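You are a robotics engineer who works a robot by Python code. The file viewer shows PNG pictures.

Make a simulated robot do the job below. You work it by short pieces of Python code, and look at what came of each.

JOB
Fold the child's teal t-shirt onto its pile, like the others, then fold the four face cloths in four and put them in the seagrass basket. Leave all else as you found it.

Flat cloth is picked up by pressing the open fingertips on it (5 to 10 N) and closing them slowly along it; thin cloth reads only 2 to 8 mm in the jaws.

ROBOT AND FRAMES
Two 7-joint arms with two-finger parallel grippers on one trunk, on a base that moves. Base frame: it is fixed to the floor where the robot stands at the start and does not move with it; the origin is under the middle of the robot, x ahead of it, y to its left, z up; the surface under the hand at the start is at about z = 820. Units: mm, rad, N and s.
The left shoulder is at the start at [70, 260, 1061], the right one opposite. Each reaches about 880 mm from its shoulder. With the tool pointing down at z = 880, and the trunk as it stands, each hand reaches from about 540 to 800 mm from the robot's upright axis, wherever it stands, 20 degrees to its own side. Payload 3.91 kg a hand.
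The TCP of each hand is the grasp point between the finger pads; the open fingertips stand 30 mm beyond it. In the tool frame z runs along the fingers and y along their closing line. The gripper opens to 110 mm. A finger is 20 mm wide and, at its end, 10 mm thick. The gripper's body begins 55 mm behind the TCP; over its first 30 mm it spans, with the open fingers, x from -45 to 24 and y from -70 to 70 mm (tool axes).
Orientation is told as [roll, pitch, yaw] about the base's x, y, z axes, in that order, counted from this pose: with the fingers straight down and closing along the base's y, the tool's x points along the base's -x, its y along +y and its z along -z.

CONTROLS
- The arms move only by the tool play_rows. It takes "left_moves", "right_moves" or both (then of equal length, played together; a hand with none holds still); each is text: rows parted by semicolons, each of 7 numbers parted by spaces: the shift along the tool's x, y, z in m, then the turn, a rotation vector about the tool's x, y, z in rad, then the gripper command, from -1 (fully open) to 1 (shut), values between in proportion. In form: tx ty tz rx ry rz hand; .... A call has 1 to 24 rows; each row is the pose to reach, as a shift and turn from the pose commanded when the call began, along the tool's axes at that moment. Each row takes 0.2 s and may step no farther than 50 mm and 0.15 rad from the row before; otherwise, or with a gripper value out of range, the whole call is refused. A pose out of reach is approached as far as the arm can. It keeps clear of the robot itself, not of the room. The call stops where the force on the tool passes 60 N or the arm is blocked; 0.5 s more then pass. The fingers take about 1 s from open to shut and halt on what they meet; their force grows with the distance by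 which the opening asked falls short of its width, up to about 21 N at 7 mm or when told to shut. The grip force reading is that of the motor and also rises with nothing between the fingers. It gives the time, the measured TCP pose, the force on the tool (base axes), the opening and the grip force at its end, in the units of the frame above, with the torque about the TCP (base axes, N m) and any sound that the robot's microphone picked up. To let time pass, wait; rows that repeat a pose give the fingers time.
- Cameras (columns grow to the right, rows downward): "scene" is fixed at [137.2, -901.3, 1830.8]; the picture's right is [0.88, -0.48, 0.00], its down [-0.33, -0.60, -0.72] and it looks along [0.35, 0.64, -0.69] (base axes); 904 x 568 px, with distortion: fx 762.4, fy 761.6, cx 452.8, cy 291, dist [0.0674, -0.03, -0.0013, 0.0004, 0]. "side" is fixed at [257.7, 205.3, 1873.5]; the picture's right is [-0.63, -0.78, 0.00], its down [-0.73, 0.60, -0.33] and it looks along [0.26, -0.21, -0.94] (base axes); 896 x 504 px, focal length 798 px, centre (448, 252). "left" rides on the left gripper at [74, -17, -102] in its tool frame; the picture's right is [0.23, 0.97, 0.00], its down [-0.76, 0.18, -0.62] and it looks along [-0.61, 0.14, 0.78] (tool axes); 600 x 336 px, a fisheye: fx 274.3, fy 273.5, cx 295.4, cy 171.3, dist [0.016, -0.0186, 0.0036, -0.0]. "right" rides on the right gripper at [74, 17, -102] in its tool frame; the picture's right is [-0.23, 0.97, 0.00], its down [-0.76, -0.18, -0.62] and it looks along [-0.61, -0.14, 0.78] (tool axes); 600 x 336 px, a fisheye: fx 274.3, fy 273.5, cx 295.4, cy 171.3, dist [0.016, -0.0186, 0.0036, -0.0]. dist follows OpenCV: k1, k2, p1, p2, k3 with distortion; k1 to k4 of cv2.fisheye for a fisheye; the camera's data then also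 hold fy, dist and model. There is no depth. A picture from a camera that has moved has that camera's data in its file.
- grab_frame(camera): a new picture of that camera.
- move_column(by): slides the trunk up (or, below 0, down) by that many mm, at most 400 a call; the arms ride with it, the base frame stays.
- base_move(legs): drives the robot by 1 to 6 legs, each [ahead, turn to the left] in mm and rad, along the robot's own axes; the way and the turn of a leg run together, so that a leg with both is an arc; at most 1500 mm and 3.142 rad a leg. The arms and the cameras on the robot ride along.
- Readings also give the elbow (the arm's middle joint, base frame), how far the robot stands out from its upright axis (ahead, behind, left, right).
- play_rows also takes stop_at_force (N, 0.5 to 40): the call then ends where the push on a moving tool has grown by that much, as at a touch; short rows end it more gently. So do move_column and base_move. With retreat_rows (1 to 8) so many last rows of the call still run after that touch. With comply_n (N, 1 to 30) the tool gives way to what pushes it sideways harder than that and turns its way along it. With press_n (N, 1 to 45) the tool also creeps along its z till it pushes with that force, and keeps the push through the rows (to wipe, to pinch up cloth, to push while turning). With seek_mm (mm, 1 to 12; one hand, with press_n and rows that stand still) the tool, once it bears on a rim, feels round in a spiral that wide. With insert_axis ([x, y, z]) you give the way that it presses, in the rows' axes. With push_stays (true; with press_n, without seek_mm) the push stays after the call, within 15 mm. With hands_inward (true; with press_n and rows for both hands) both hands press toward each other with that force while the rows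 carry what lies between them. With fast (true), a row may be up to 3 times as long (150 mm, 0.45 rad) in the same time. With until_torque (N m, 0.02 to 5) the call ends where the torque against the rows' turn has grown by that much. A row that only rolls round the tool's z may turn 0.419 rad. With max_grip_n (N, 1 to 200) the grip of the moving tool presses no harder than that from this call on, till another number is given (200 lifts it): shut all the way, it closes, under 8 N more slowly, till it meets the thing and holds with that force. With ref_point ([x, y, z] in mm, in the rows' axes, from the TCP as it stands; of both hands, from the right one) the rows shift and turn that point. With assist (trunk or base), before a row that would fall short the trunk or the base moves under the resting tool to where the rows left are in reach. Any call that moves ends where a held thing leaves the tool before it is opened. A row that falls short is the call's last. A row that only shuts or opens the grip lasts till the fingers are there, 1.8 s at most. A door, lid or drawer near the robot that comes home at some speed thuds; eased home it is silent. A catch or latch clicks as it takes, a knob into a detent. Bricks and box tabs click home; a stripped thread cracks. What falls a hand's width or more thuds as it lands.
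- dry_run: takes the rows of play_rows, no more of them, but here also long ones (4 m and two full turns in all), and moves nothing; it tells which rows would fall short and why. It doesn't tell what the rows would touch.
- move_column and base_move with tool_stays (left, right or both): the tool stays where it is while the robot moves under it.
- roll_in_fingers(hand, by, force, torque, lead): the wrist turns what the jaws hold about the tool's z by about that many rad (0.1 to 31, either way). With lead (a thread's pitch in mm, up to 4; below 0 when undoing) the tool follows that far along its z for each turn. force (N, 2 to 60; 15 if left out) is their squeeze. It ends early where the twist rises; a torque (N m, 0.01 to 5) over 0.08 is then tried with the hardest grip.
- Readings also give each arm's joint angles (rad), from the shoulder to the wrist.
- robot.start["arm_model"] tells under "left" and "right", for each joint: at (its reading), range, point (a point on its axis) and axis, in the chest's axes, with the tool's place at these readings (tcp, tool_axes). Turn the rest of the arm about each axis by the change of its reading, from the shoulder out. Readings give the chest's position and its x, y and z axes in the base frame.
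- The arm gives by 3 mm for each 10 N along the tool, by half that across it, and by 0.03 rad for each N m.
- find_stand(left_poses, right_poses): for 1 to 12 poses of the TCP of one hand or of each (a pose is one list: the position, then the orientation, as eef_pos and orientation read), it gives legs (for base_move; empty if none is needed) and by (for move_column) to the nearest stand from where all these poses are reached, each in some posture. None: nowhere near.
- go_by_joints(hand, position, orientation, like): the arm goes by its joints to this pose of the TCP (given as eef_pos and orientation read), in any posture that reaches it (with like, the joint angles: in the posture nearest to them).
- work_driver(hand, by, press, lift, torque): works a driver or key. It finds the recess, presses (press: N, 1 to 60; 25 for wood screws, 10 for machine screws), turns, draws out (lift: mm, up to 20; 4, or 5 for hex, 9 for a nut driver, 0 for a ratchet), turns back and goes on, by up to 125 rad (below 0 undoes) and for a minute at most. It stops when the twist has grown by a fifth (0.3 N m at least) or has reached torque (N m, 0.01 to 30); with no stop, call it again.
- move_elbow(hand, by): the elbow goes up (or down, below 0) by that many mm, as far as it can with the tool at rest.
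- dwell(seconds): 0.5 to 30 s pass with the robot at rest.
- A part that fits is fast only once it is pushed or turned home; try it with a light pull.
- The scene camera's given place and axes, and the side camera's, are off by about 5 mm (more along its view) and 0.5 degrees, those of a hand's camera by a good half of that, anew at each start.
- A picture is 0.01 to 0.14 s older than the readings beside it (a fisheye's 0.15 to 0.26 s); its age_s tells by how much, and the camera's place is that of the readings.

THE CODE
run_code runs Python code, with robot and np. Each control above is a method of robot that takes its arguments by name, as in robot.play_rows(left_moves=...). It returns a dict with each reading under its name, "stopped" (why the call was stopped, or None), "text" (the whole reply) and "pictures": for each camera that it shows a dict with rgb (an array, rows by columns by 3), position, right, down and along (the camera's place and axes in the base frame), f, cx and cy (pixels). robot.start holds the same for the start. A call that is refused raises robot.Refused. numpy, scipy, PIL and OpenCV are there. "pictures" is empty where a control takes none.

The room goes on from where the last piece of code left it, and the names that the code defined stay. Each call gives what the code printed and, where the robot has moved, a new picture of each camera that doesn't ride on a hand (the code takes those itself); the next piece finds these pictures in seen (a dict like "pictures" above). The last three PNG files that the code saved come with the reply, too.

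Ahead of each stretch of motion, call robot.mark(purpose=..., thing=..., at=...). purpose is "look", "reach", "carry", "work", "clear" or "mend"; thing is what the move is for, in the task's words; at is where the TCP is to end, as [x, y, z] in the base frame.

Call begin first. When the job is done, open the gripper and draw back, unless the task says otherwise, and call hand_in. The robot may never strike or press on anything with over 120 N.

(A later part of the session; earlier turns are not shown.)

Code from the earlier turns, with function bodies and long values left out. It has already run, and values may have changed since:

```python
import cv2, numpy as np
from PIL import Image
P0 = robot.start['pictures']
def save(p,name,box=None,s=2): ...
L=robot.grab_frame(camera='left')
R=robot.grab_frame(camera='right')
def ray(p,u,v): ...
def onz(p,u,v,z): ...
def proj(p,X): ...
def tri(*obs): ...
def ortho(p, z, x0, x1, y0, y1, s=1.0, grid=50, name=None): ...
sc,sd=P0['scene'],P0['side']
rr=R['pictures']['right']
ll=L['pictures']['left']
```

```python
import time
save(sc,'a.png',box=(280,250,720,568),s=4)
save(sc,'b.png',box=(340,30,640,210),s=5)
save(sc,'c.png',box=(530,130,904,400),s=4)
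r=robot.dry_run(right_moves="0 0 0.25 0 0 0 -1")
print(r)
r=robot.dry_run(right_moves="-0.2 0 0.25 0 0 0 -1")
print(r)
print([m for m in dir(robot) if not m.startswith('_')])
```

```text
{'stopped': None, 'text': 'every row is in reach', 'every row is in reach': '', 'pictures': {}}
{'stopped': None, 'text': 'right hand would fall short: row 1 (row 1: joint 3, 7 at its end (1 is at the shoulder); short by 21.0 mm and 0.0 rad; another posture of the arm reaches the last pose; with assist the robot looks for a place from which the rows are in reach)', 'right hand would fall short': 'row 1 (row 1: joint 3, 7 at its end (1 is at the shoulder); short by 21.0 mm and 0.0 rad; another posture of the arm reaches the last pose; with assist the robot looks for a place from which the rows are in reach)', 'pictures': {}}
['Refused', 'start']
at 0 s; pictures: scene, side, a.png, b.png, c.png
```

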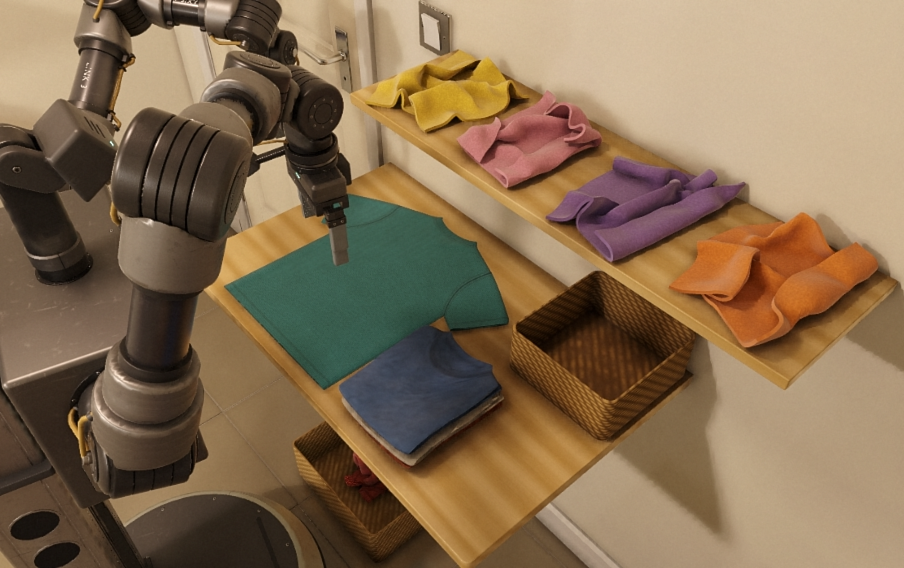

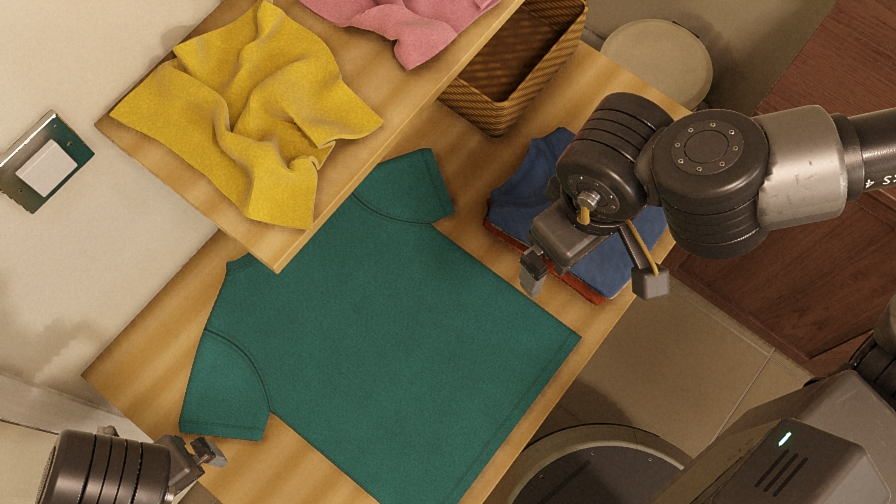

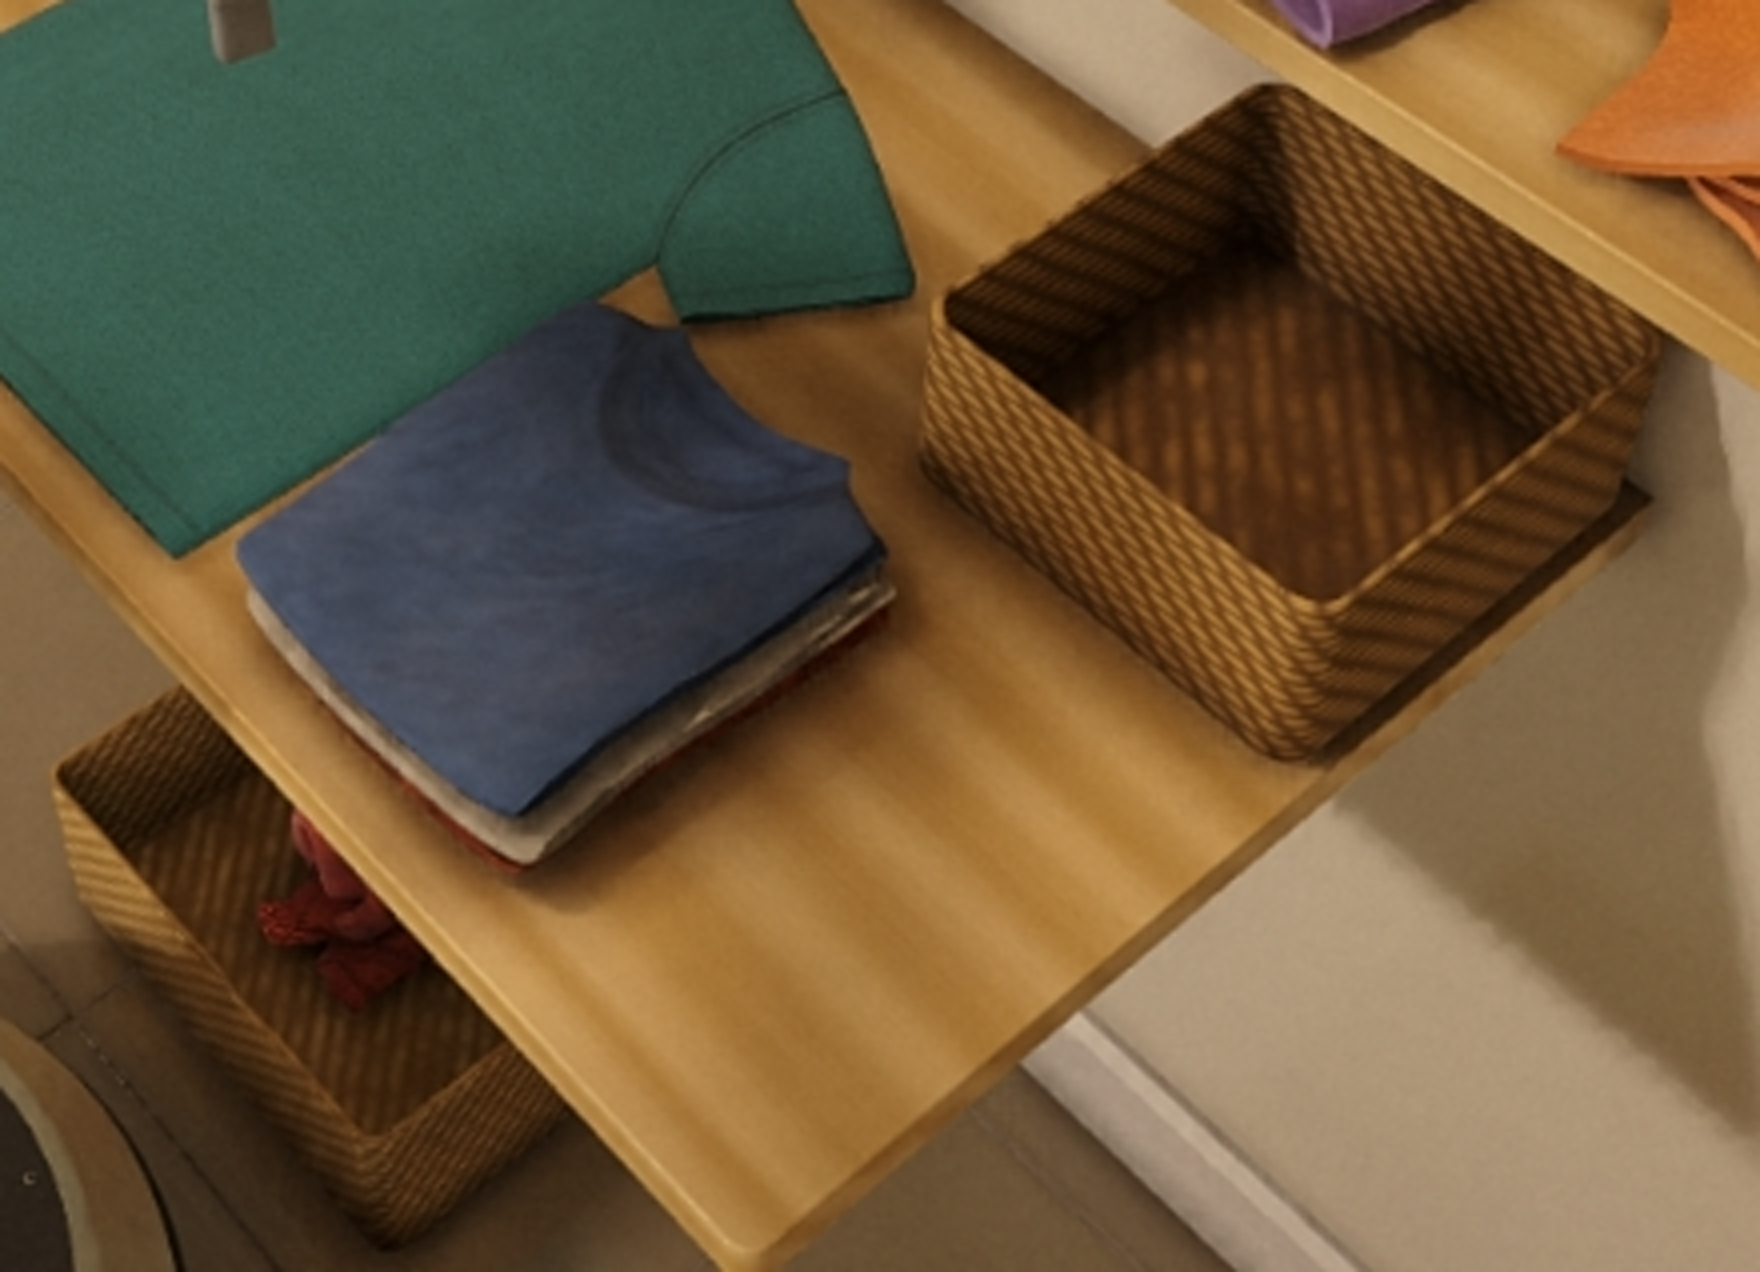

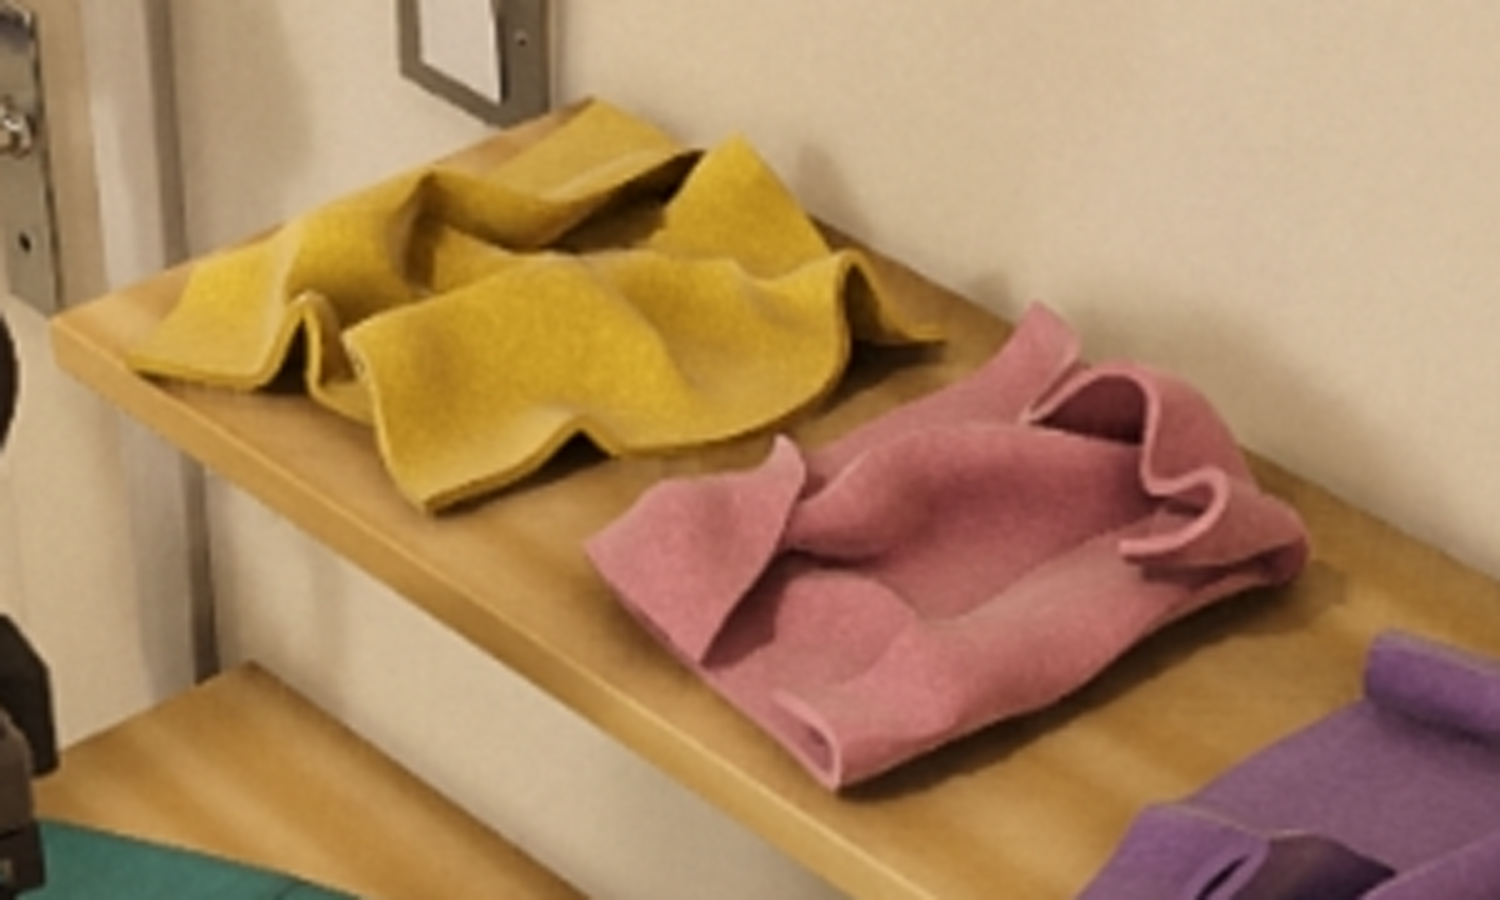

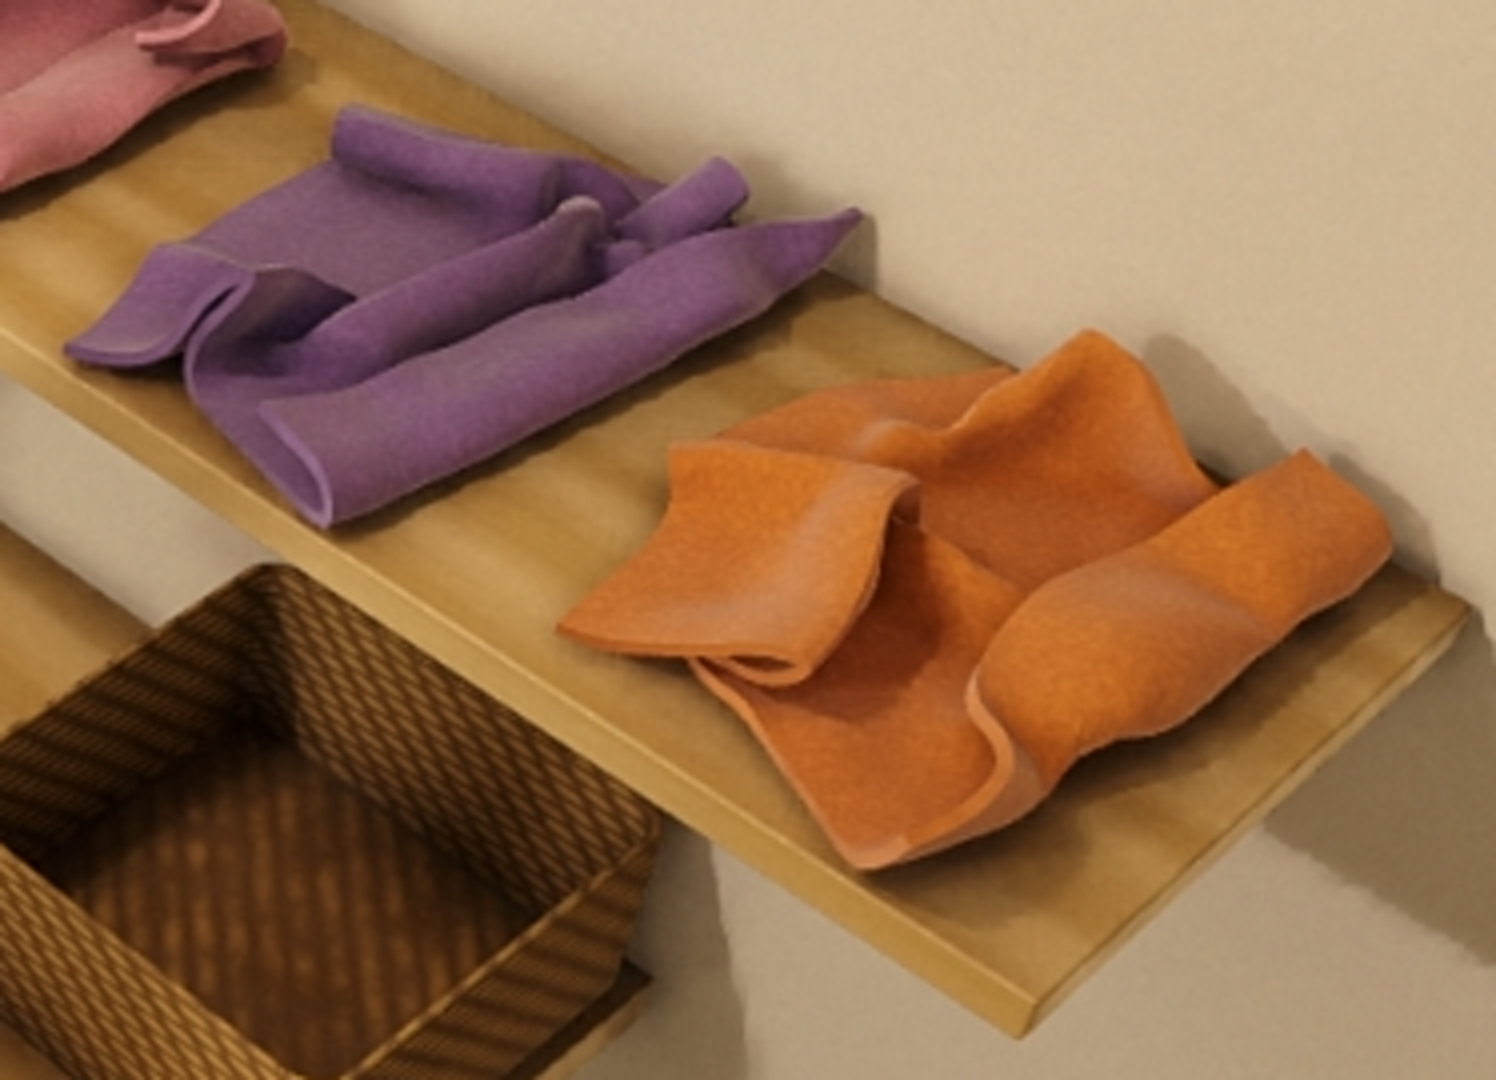

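```python
from scipy.spatial.transform import Rotation as Rot
R0=np.diag([-1.,1,-1])
def ori2R(o): return Rot.from_euler('xyz',o).as_matrix()@R0
def R2ori(Rm): return Rot.from_matrix(Rm@R0.T).as_euler('xyz')
d=ortho(ll,822,250,900,-650,520,1.3,name='o4.png')
st=robot.start
def tips(st,h):
    p=np.array(st[h+'_eef_pos']); Rm=ori2R(st[h+'_orientation']); o=st[h+'_opening']/2
    return np.array([p+Rm@np.array([sx*10,sy*(o+t),30]) for sy in(-1,1) for t in (0,10) for sx in(-1,1)])
def mark(p,pts,box,s,name,col=(255,0,0)):
    im=cv2.resize(p['rgb'][box[1]:box[3],box[0]:box[2]],None,fx=s,fy=s,interpolation=cv2.INTER_CUBIC)
    for u,v in proj(p,pts):
        cv2.circle(im,(int((u-box[0]+.5)*s),int((v-box[1]+.5)*s)),2,col,-1)
    if name: Image.fromarray(im).save(name)
    return im
a=mark(sc,tips(st,'right'),(300,190,400,290),6,None)
b=mark(sd,tips(st,'right'),(490,220,590,320),6,None)
c=mark(sd,tips(st,'left'),(150,404,250,504),6,None)
Image.fromarray(np.hstack([a,b,c])).save('t.png')
a=mark(rr,tips(st,'right'),(100,50,500,250),3,None); b=mark(ll,tips(st,'left'),(100,50,500,250),3,None)
Image.fromarray(np.vstack([a,b])).save('t2.png')
```

```text
at 0 s; pictures: o4.png, t.png, t2.png
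```

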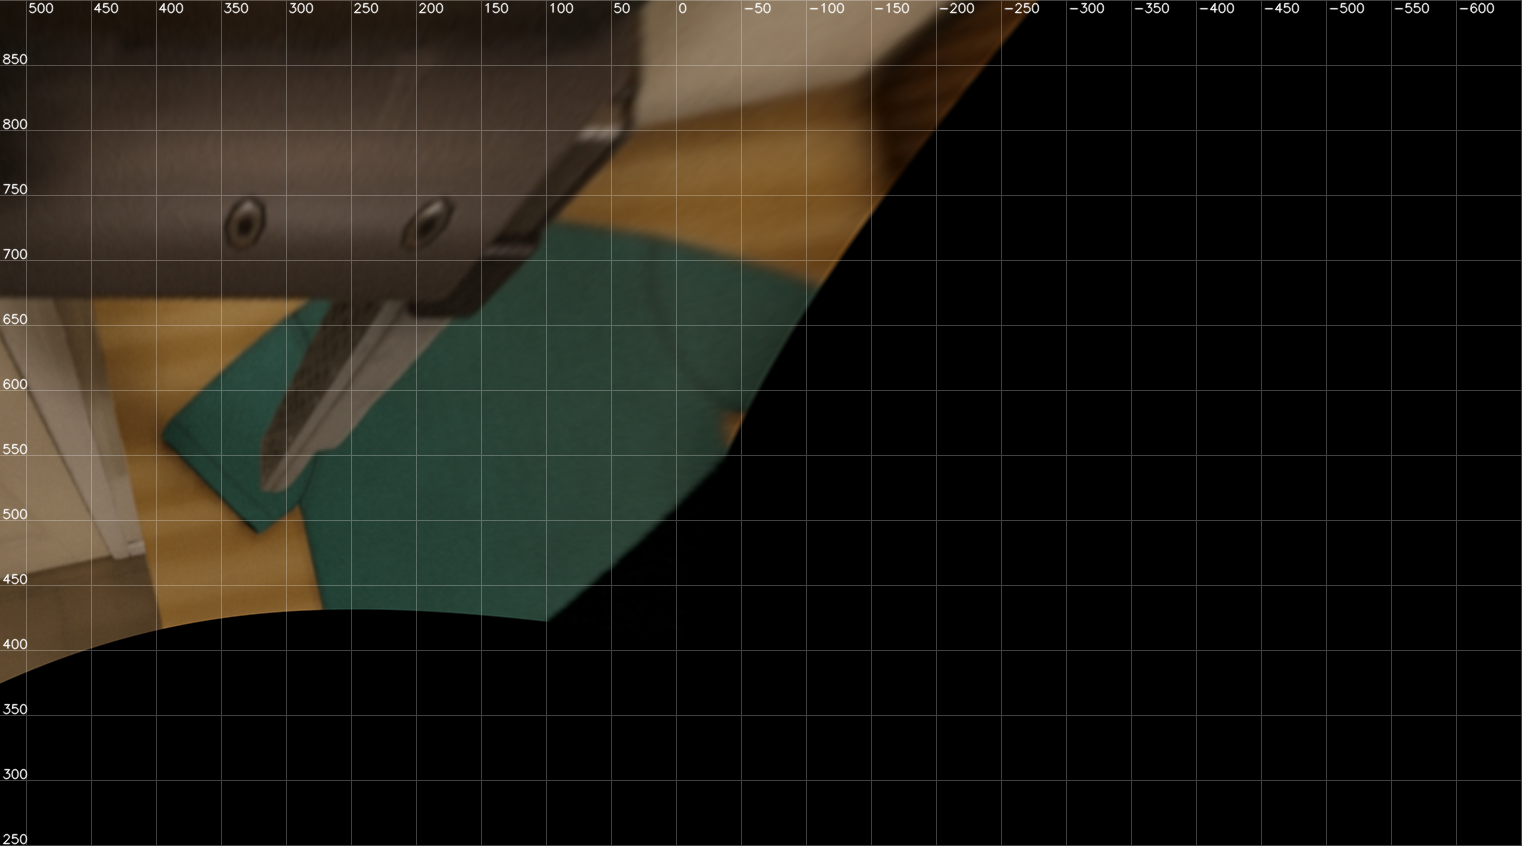

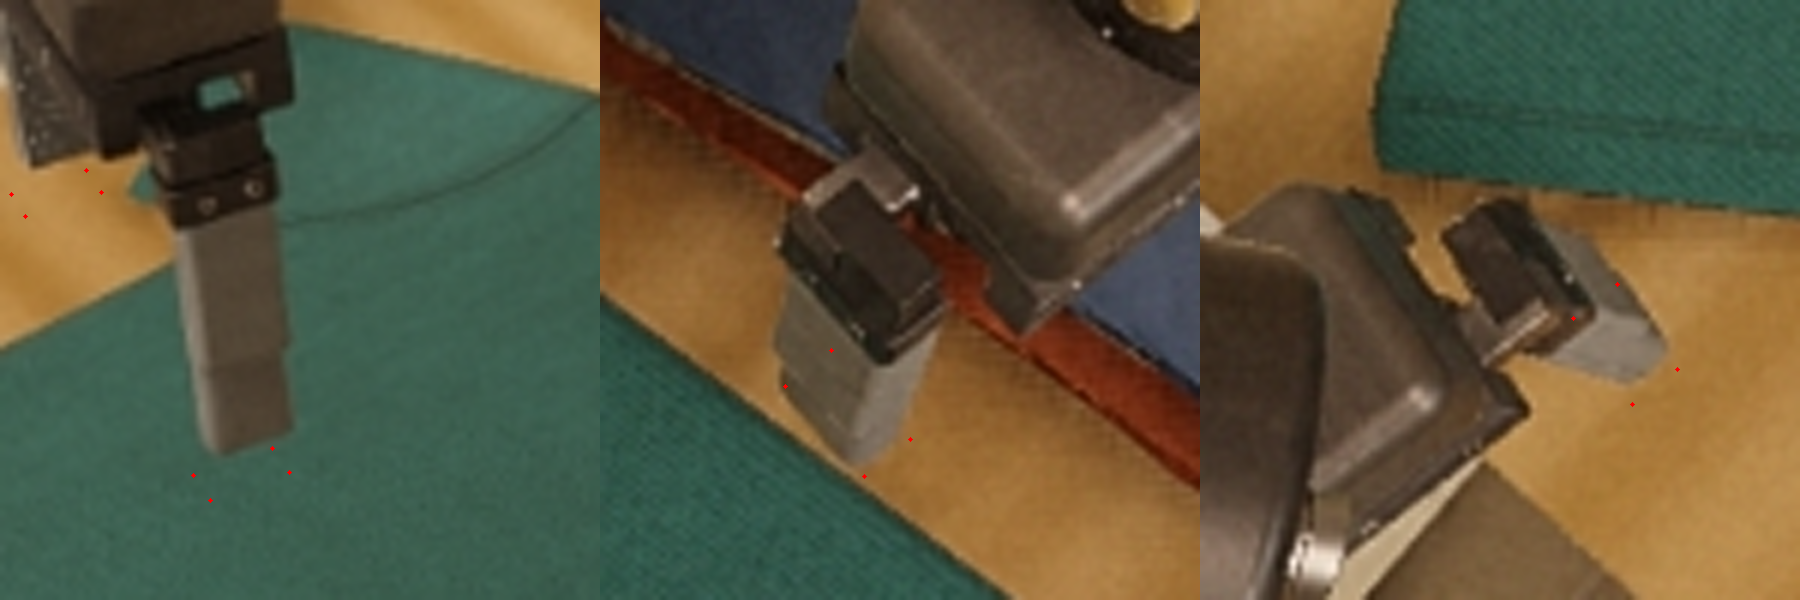

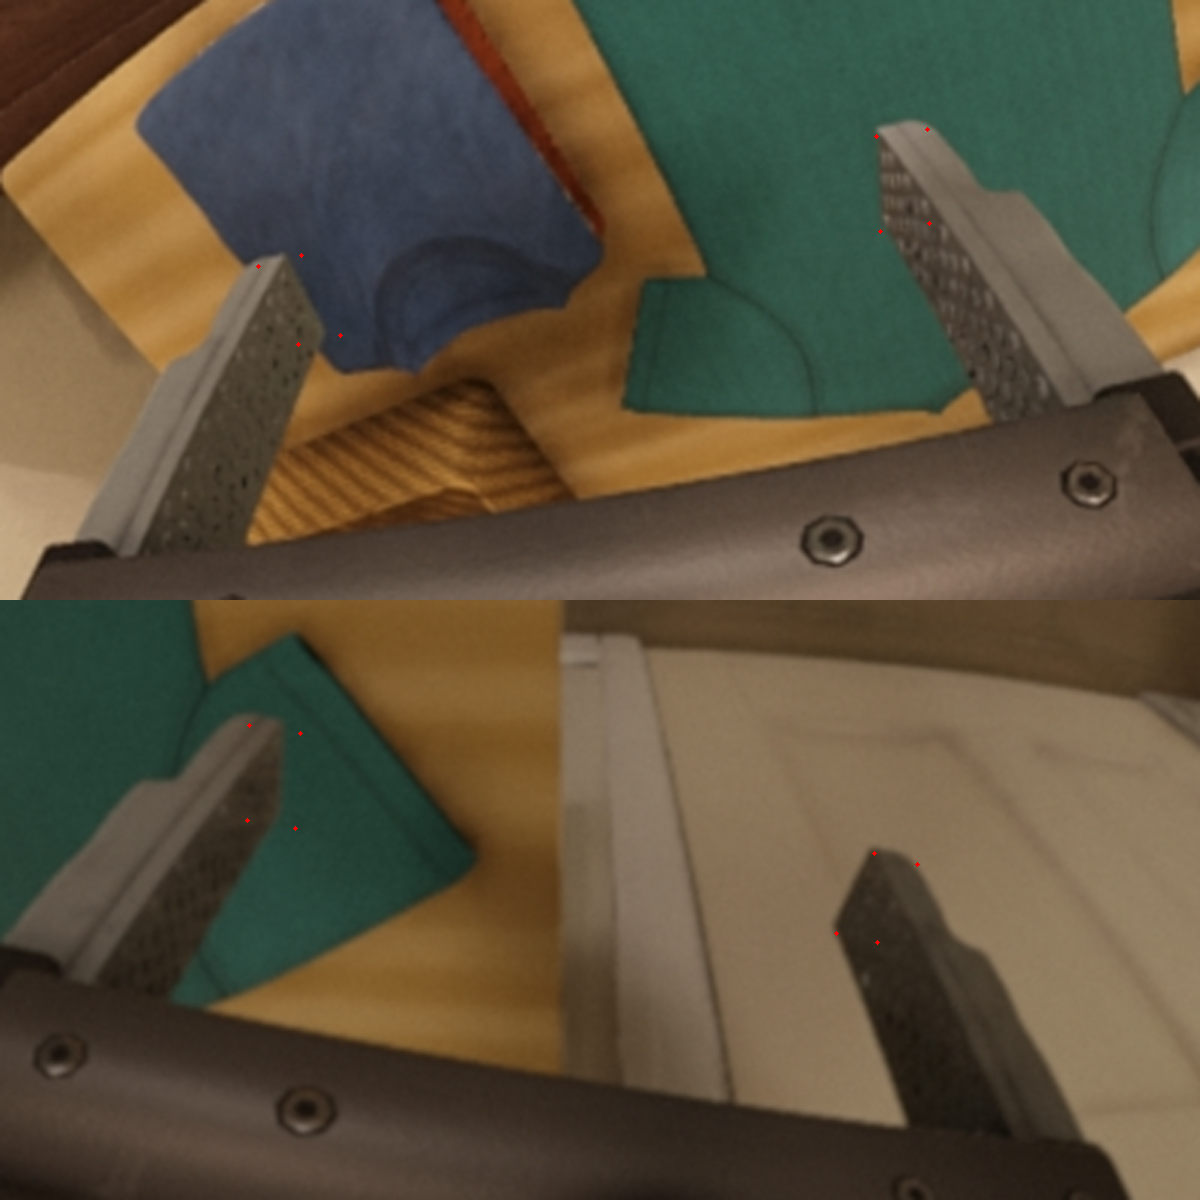

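```python
from scipy.optimize import least_squares
def o2px(p,c,r): return proj(p,[900-r/1.3,520-c/1.3,822])[0]
cams={'scene':sc,'side':sd,'right':rr,'left':ll}
O={'scene':dict(cL=(360,213),cR=(499,183),sRt=(799,268),sRl=(752,401),aR=(702,391),hR=(776,729),hL=(346,825),BL=(46,225),mR=(622,212),mL=(259,293),FR=(1288,652)),
'side':dict(cL=(387,228),sRt=(816,283),sRl=(769,413),aR=(719,402),hR=(792,735),sLt=(159,428),sLl=(256,527),aL=(297,496),BL=(78,240),mL=(288,306)),
'right':dict(cR=(519,204),sRt=(814,286),sRl=(769,416),aR=(720,408),hR=(795,741),sLt=(153,437),sLl=(250,535),aL=(293,508),BL=(76,255),mR=(643,234),mL=(287,322),FR=(1283,662)),
'left':dict(sLt=(162,435),sLl=(259,533),aL=(299,505),aR=(722,410),mR=(655,236))}
obs=[(c,k,o2px(cams[c],*v)) for c in O for k,v in O[c].items()]
obs+=[('scene','SFL',(350.3,93.5)),('side','SFL',(276,270)),('scene','SBL',(456.5,49.5)),('side','SBL',(94,124)),
('scene','Y1',(365.2,102)),('side','Y1',(311,228.5)),('scene','Y2',(424.5,129.5)),('side','Y2',(383,121.5)),('scene','Y3',(459,50)),('side','Y3',(109.5,115)),
('scene','P1',(456.5,138)),('side','P1',(409,70))]
names=sorted({k for c,k,_ in obs})
tR=tips(st,'right'); tL=tips(st,'left')
def zz(px,box,s): return (box[0]+px[0]/s-.5, box[1]+px[1]/s-.5)
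known=[]
def addk(c,T,pred,ob,box,s,w):
    uv=proj(cams[c],T); i=np.argmin(np.linalg.norm(uv-np.array(zz(pred,box,s)),axis=1)); known.append((c,T[i],np.array(zz(ob,box,s)),w))
addk('scene',tR,(210,500),(221,462),(300,190),6,1.5); addk('scene',tR,(289,472),(298,436),(300,190),6,1.5)
addk('side',tR,(264,476),(250,467),(490,220),6,1.5); addk('side',tL,(477,369),(470,352),(150,404),6,1.5); addk('side',tL,(432,404),(430,386),(150,404),6,1.5)
def corr(p,x):
    q=dict(p); B=np.stack([p['right'],p['down'],p['along']],1)
    B2=B@Rot.from_rotvec(x[3:6]).as_matrix(); q['position']=np.array(p['position'])+B@x[:3]
    q['right'],q['down'],q['along']=B2.T; return q
cn=list(cams)
X0=[]
for k in names:
    ob=[(cams[c],*uv) for c,kk,uv in obs if kk==k]
    X0.append(tri(*ob)[0] if len(ob)>1 else onz(*ob[0],822))
def res(x):
    cc={c:corr(cams[c],x[6*i:6*i+6]) for i,c in enumerate(cn)}; zc=x[24]; X=dict(zip(names,x[25:].reshape(-1,3))); r=[]
    for c,k,uv in obs: r+=list((proj(cc[c],X[k])[0]-uv)/(1.0))
    for c,T,uv,w in known: r+=list((proj(cc[c],T)[0]-uv)/w)
    for i,c in enumerate(cn):
        s=1 if i<2 else .6
        r+=list(x[6*i:6*i+3]/(np.array([4,4,7])*s))+list(x[6*i+3:6*i+6]/(0.007*s))
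    for k in names:
        if k in('BL','FR'): r.append((X[k][2]-zc)/1)
        elif k[0] in 'csahm': r.append((X[k][2]-zc-3)/1)
    r.append((X['SFL'][2]-X['SBL'][2])/1); r.append((zc-820)/8)
    return np.array(r)
s=least_squares(res,np.r_[np.zeros(24),820,np.ravel(X0)],x_scale=np.r_[np.tile([1,1,1,.001,.001,.001],4),1,np.ones(3*len(names))])
CC={c:s.x[6*i:6*i+6] for i,c in enumerate(cn)}
for c in cn: print(c,CC[c][:3],np.degrees(CC[c][3:]).round(2).tolist())
print('zc',s.x[24],'rms',np.sqrt(np.mean(s.fun**2)),np.abs(s.fun).max())
X=dict(zip(names,s.x[25:].reshape(-1,3)))
for k in names: print(k,X[k])
print(np.degrees(np.arctan2(*(X['SBL']-X['SFL'])[[1,0]])), np.degrees(np.arctan2(*(X['aR']-X['hR'])[[1,0]])),np.degrees(np.arctan2(*(X['aL']-X['hL'])[[1,0]])),np.degrees(np.arctan2(*(X['sLt']-X['sRt'])[[1,0]]))-90)
```

```text
scene [-1.6  0.6  4.9] [-0.47, -0.1, -0.07]
side [-1.6 -0.5 -5.3] [-0.1, 0.21, -0.3]
right [ 0.6  1.4 -0.1] [-0.1, -0.22, 0.14]
left [1.5 1.4 0.2] [-0.05, 0.12, -0.18]
zc 820.7305991155287 rms 0.4192141270241835 1.468332607910071
BL [711.  461.6 820.7]
FR [ 391.7 -475.5  820.1]
P1 [ 612.4  -33.9 1193.4]
SBL [ 764.4  239.2 1178.7]
SFL [ 530.6  186.3 1178.6]
Y1 [ 539.5  138.3 1186.3]
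Y2 [ 585.9   19.  1187.2]
Y3 [ 758.6  222.  1186. ]
aL [513.1 292.1 823.6]
aR [587.6 -34.1 823.4]
cL [720.3 223.  823.7]
cR [743.9 118.1 823.8]
hL [257.  234.3 823.7]
hR [331.2 -91.3 823.9]
mL [659.2 298.9 823.4]
mR [720.2  22.7 824.3]
sLl [490.6 323.3 824. ]
sLt [565.9 397.9 823.9]
sRl [579.9 -72.5 823.8]
sRt [ 680.2 -108.   823.8]
12.761833900385573 12.556541656337236 12.711397702665685 12.731695870211695
at 0 s; pictures: none, as the robot has not moved
```

```python
TH=np.radians(12.7); RW=Rot.from_euler('z',TH).as_matrix()   # W -> base
def toW(p): return np.array(p,float)@RW
def toB(p): return np.array(p,float)@RW.T
def camW(p,c):
    q=corr(p,CC[c])
    for k in('position','right','down','along'): q[k]=toW(q[k])
    return q
def grab(c): return camW(robot.grab_frame(camera=c)['pictures'][c],c)
S0={c:camW(cams[c],c) for c in cams}
XW={k:toW(v) for k,v in X.items()}
for k in names: print(k,XW[k])
s_,d_,r_=S0['scene'],S0['side'],S0['right']
z4=lambda x,y:(280+x/4-.4,250+y/4-.4)
z3=lambda x,y:(100+x/3-.33,50+y/3-.33)
print('pile collar R',tri((s_,*z4(850,460)),(r_,*z3(420,374)),(d_,558,127)))
print('pile collar L',tri((s_,*z4(690,330)),(r_,*z3(567,308)),(d_,491,191)))
print('pile front R',tri((s_,*z4(518,815)),(r_,*z3(135,126))))
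print('pile front L',tri((s_,*z4(236,548)),(r_,231,29),(d_,607,299)))
print('pile shoulder L',tri((s_,*z4(595,303)),(r_,*z3(604,262)),(d_,488,220)))
print('basket rim FL',tri((s_,*z4(932,305)),(d_,500,106)))
print('basket rim FR',tri((s_,*z4(1325,612)),(d_,587,3)))
for nm,px in dict(FL=(932,305),FR=(1325,612),BL=(1275,84),BR=(1662,335)).items(): print(nm,onz(s_,*z4(*px),935))
print('basket bottom',onz(s_,*z4(922,470),821),onz(s_,*z4(1300,765),821))
print('counter BR',onz(s_,*z4(1652,495),821))
print('shelf FR,BR',onz(s_,530+1030/4,130+1008/4,1179),onz(s_,530+1472/4,130+605/4,1179), [onz(s_,530+1024/4,130+1040/4,z) for z in(1160,1155)])
ortho(s_,1186,500,850,-900,120,1.7,name='a.png')
ortho(d_,1186,500,850,-400,120,2,name='b.png')
ortho(r_,868,270,650,-480,-80,2.5,name='c.png');
```

```text
BL [795.1 294.  820.7]
FR [ 277.6 -550.   820.1]
P1 [ 590.  -167.7 1193.4]
SBL [ 798.3   65.3 1178.7]
SFL [ 558.5   65.1 1178.6]
Y1 [ 556.8   16.3 1186.3]
Y2 [ 575.7 -110.2 1187.2]
Y3 [ 788.9   49.8 1186. ]
aL [564.7 172.2 823.6]
aR [ 565.7 -162.5  823.4]
cL [751.7  59.1 823.7]
cR [751.7 -48.3 823.8]
hL [302.3 172.1 823.7]
hR [ 303.  -161.8  823.9]
mL [708.8 146.7 823.4]
mR [ 707.5 -136.1  824.3]
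sLl [549.7 207.5 824. ]
sLt [639.5 263.8 823.9]
sRl [ 549.7 -198.2  823.8]
sRt [ 639.8 -254.9  823.8]
pile collar R (array([ 508. , -345.2,  891.4]), [2.7, 20.3, 19.3])
pile collar L (array([ 520.1, -236.8,  870.9]), [0.8, 1.6, 1.6])
pile front R (array([ 310.5, -382.3,  876.7]), [0.5, 0.5])
pile front L (array([ 305.1, -210.3,  874.8]), [0.2, 2.1, 2.0])
pile shoulder L (array([ 497.2, -201.4,  876. ]), [0.7, 2.6, 2.9])
basket rim FL (array([ 574.4, -326.2,  919.7]), [0.2, 0.2])
basket rim FR (array([ 575.6, -534.2,  920.6]), [2.0, 2.0])
FL [ 563.5 -335.9  935. ]
FR [ 563.1 -539.9  935. ]
BL [ 766.7 -339.5  935. ]
BR [ 768.7 -537.3  935. ]
basket bottom [ 572.  -329.9  821. ] [ 577.8 -535.6  821. ]
counter BR [ 795.1 -542.9  821. ]
shelf FR,BR [ 555.7 -745.5 1179. ] [ 795.4 -745.8 1179. ] [array([ 562.5, -745.8, 1160. ]), array([ 567.2, -744.6, 1155. ])]
at 0 s; pictures: a.png, b.png, c.png
```

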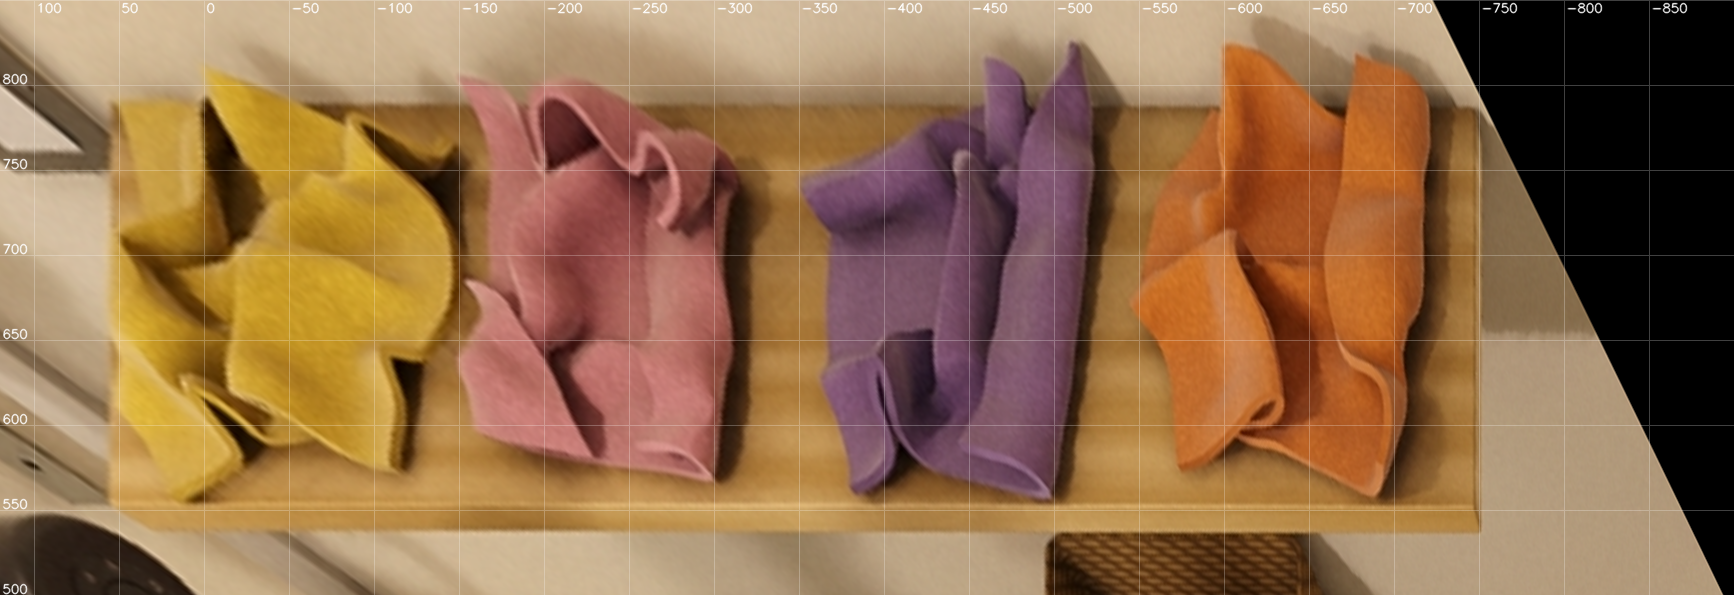

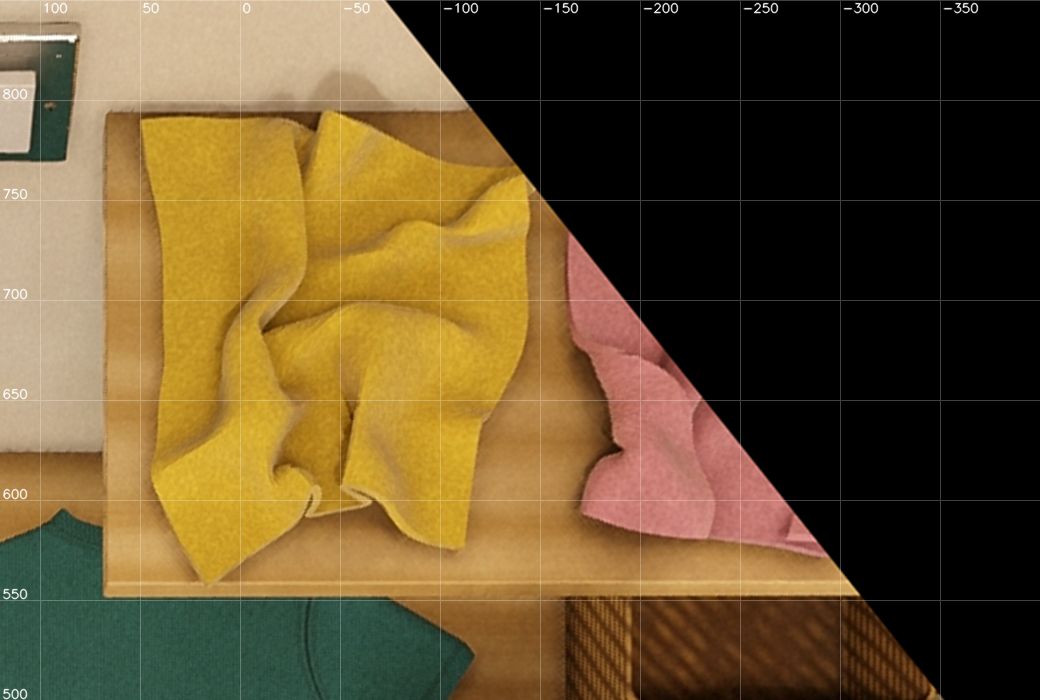

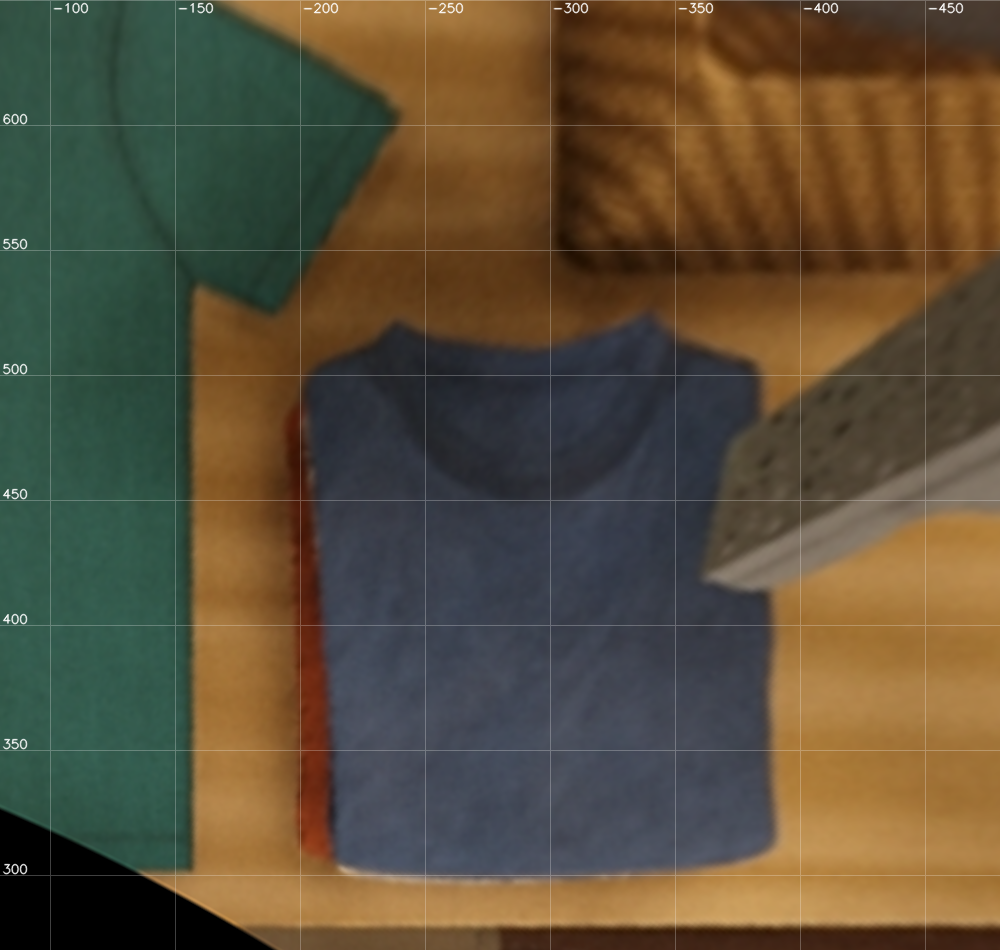

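```python
AM=robot.start['arm_model']
ARM={}
for h in('left','right'):
    m=AM[h]; ax=np.array(m['axis']); ax/=np.linalg.norm(ax,axis=1)[:,None]
    Rt=np.array(m['tool_axes']).T; U_,_,V_=np.linalg.svd(Rt)
    ARM[h]=dict(at=np.array(m['at']),rng=np.array(m['range']),pt=np.array(m['point']),ax=ax,tcp=np.array(m['tcp']),Rt=U_@V_)
def rod(a,t):
    c,s=np.cos(t),np.sin(t); x,y,z=a; C=1-c
    return np.array([[c+x*x*C,x*y*C-z*s,x*z*C+y*s],[y*x*C+z*s,c+y*y*C,y*z*C-x*s],[z*x*C-y*s,z*y*C+x*s,c+z*z*C]])
def fk(h,q,ch):
    # ch=(u,v,z,heading in W); gives joint points, axes, tcp, R in W
    A=ARM[h]; Rm=rod((0,0,1),ch[3]); t=np.array(ch[:3],float); pts=[];axs=[]
    for i in range(7):
        p=Rm@A['pt'][i]+t; a=Rm@A['ax'][i]; pts.append(p); axs.append(a)
        Ri=rod(a,q[i]-A['at'][i]); Rm=Ri@Rm; t=Ri@(t-p)+p
    return np.array(pts),np.array(axs),Rm@A['tcp']+t,Rm@A['Rt']
def rv(Rm):
    return Rot.from_matrix(Rm).as_rotvec()
def jac(pts,axs,p): return np.vstack([np.cross(axs,p-pts).T/300,axs.T])
def ik(h,p,Rm,ch,q0,it=60,center=0.0,marg=0.02):
    A=ARM[h]; lo=A['rng'][:,0]+marg; hi=A['rng'][:,1]-marg; q=np.clip(np.array(q0,float),lo,hi)
    for k in range(it):
        pts,axs,pp,RR=fk(h,q,ch); e=np.r_[(p-pp)/300,rv(Rm@RR.T)]
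        if np.linalg.norm(e)<1e-3 and (k>0): break
        n=np.linalg.norm(e); e=e*min(1,0.4/max(n,1e-9))
        J=jac(pts,axs,pp); w=np.ones(7)
        for _ in range(3):
            Jw=J*w; dq=w*(Jw.T@np.linalg.solve(Jw@Jw.T+1e-3*np.eye(6),e))
            bad=((q+dq>hi)&(dq>0)&(q>hi-1e-6))|((q+dq<lo)&(dq<0)&(q<lo+1e-6))
            if not bad.any(): break
            w[bad]=0
        q=np.clip(q+dq,lo,hi)
    pts,axs,pp,RR=fk(h,q,ch)
    return q,np.linalg.norm(p-pp)+300*np.linalg.norm(rv(Rm@RR.T))
BOX={'shelf':((556,-746,1161),(796,66,1181)),'counter':((277,-549,795),(796,295,821)),'wall':((796,-2000,0),(900,2000,3000)),
     'pile':((300,-388,821),(520,-200,877)),'basketF':((570,-538,821),(580,-324,922)),'basketL':((570,-334,821),(787,-324,922)),'basketR':((570,-538,821),(787,-528,922)),'basketB':((777,-538,821),(787,-324,922))}
def spheres(h,q,ch,op=40):
    pts,axs,p,Rm=fk(h,q,ch); S=[]
    def seg(a,b,r0,r1,n,tag):
        for t in np.linspace(0,1,n): S.append((*(a+(b-a)*t),r0+(r1-r0)*t,tag))
    seg(pts[1],pts[3],60,58,7,0)
    seg(pts[3]-axs[3]*25,pts[3]+axs[3]*25,68,68,2,1)
    seg(pts[3],pts[4],58,52,5,2)
    seg(pts[4]-axs[4]*20,pts[4]+axs[4]*20,55,55,2,3)
    seg(pts[5]-axs[5]*20,pts[5]+axs[5]*20,50,50,2,4)
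    seg(pts[5],p-Rm[:,2]*110,45,42,3,4)
    for y in(-45,0,45):
        for x in(-22,2):
            S.append((*(p+Rm@np.array([x,y,-78])),26,5))
    sy=-17 if h=='left' else 17
    S.append((*(p+Rm@np.array([82,sy,-112])),26,6))
    for s_ in(-1,1):
        S.append((*(p+Rm@np.array([0,s_*(op/2+12),-45])),17,7))
        S.append((*(p+Rm@np.array([0,s_*(op/2+7),-15])),11,7))
    return np.array(S)
TAG=['upper','elbow','fore','w5','w6','body','cam','finger']
def clear(S,skip=()):
    best=(1e9,None)
    for k,(lo,hi) in BOX.items():
        if k in skip: continue
        d=np.linalg.norm(np.maximum(np.maximum(np.array(lo)-S[:,:3],S[:,:3]-np.array(hi)),0),axis=1)-S[:,3]
        if k in('counter','pile','shelf'): d=d+np.where(S[:,4]==7,25,0)
        i=d.argmin()
        if d[i]<best[0]: best=(round(d[i]),k+'/'+TAG[int(S[i,4])])
    return best
def mutual(S1,S2):
    d=np.linalg.norm(S1[:,None,:3]-S2[None,:,:3],axis=2)-S1[:,None,3]-S2[None,:,3]
    i,j=np.unravel_index(d.argmin(),d.shape); return round(d[i,j]),TAG[int(S1[i,4])]+'/'+TAG[int(S2[j,4])]
def chest(st):
    c=toW(st['chest position']); x=toW(st['chest axes'][0]); return np.array([*c,np.arctan2(x[1],x[0])])
def TR(yaw=0,fw=0,lt=0):
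    # tool orientation in W, degrees: yaw about the fingers, then fingers tilted to the wall (fw) and to the left (lt)
    return Rot.from_euler('x',lt,degrees=True).as_matrix()@Rot.from_euler('y',-fw,degrees=True).as_matrix()@Rot.from_euler('z',yaw,degrees=True).as_matrix()@R0
def sols(h,p,Rm,ch,n=30,seed=0):
    rs=np.random.RandomState(seed); A=ARM[h]; out=[]
    for i in range(n):
        q0=A['rng'][:,0]+rs.rand(7)*(A['rng'][:,1]-A['rng'][:,0])
        q,e=ik(h,np.array(p,float),Rm,ch,q0,it=50)
        if e<2:
            mg=np.min(np.minimum(q-A['rng'][:,0],A['rng'][:,1]-q)); out.append((mg,q))
    out.sort(key=lambda t:-t[0]); return out
ST=robot.start; ch=chest(ST); print(ch)
for h in ARM:
    pts,axs,p,Rm=fk(h,ST[h+'_joint angles'],ch); print(toB(p),toB(pts[3]),R2ori(RW@Rm).round(3).tolist())
    print(fk(h,np.zeros(7),[0,0,0,0]))
print(TR(0,30,0)[:,2].round(2).tolist(),TR(0,0,30)[:,2].round(2).tolist())
def overlay(p,S,name,s=1.5):
    im=cv2.resize(p['rgb'],None,fx=s,fy=s,interpolation=cv2.INTER_CUBIC)
    for x in S:
        u,v=proj(p,x[:3])[0]; dz=(x[:3]-p['position'])@p['along']
        if abs(u)<3000 and abs(v)<3000: cv2.circle(im,(int(u*s),int(v*s)),int(x[3]*p['f']/dz*s),(0,255,255),1)
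    Image.fromarray(im).save(name)
SS=np.vstack([spheres(h,ST[h+'_joint angles'],ch,110) for h in ARM])
overlay(s_,SS,'a.png'); overlay(d_,SS,'b.png')
```

```text
[   0.2    0.2 1061.    -0.2]
[476.1 417.1 979.2] [ 255.9  523.6 1261.6] [-0.001, -0.0, 0.0]
(array([[  69.9,  187.6,    0.1],
       [  69.9,  260. ,    0.1],
       [  69.9,  260. , -113.4],
       [ 101. ,  260.1, -378.2],
       [  70. ,  260.1, -610.3],
       [  70. ,  260.1, -687.7],
       [  69.9,  260.2, -742.7]]), array([[ 0., -1., -0.],
       [ 1.,  0.,  0.],
       [-0., -0.,  1.],
       [-0., -1., -0.],
       [ 1.,  0.,  0.],
       [ 0., -1., -0.],
       [-0., -0.,  1.]]), array([  70. ,  260.2, -877.7]), array([[-1.,  0.,  0.],
       [ 0.,  1.,  0.],
       [-0.,  0., -1.]]))
[ 381.5  -61.7 1143.1] [ 197.7 -277.8 1418.2] [0.002, -0.002, 0.002]
(array([[  69.9, -188. ,    0.1],
       [  69.9, -260.3,    0.2],
       [  70. , -260.3, -113.4],
       [ 101.1, -260.2, -378.3],
       [  70.2, -260.1, -610.4],
       [  70.2, -260.1, -687.9],
       [  70.2, -260.1, -742.9]]), array([[ 0., -1., -0.],
       [-1., -0., -0.],
       [ 0.,  0., -1.],
       [-0., -1., -0.],
       [-1.,  0., -0.],
       [-0., -1., -0.],
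       [ 0.,  0., -1.]]), array([  70.2, -260.1, -877.9]), array([[-1.,  0.,  0.],
       [ 0.,  1.,  0.],
       [-0.,  0., -1.]]))
[0.5, 0.0, -0.87] [0.0, 0.5, -0.87]
at 0 s; pictures: a.png, b.png
```

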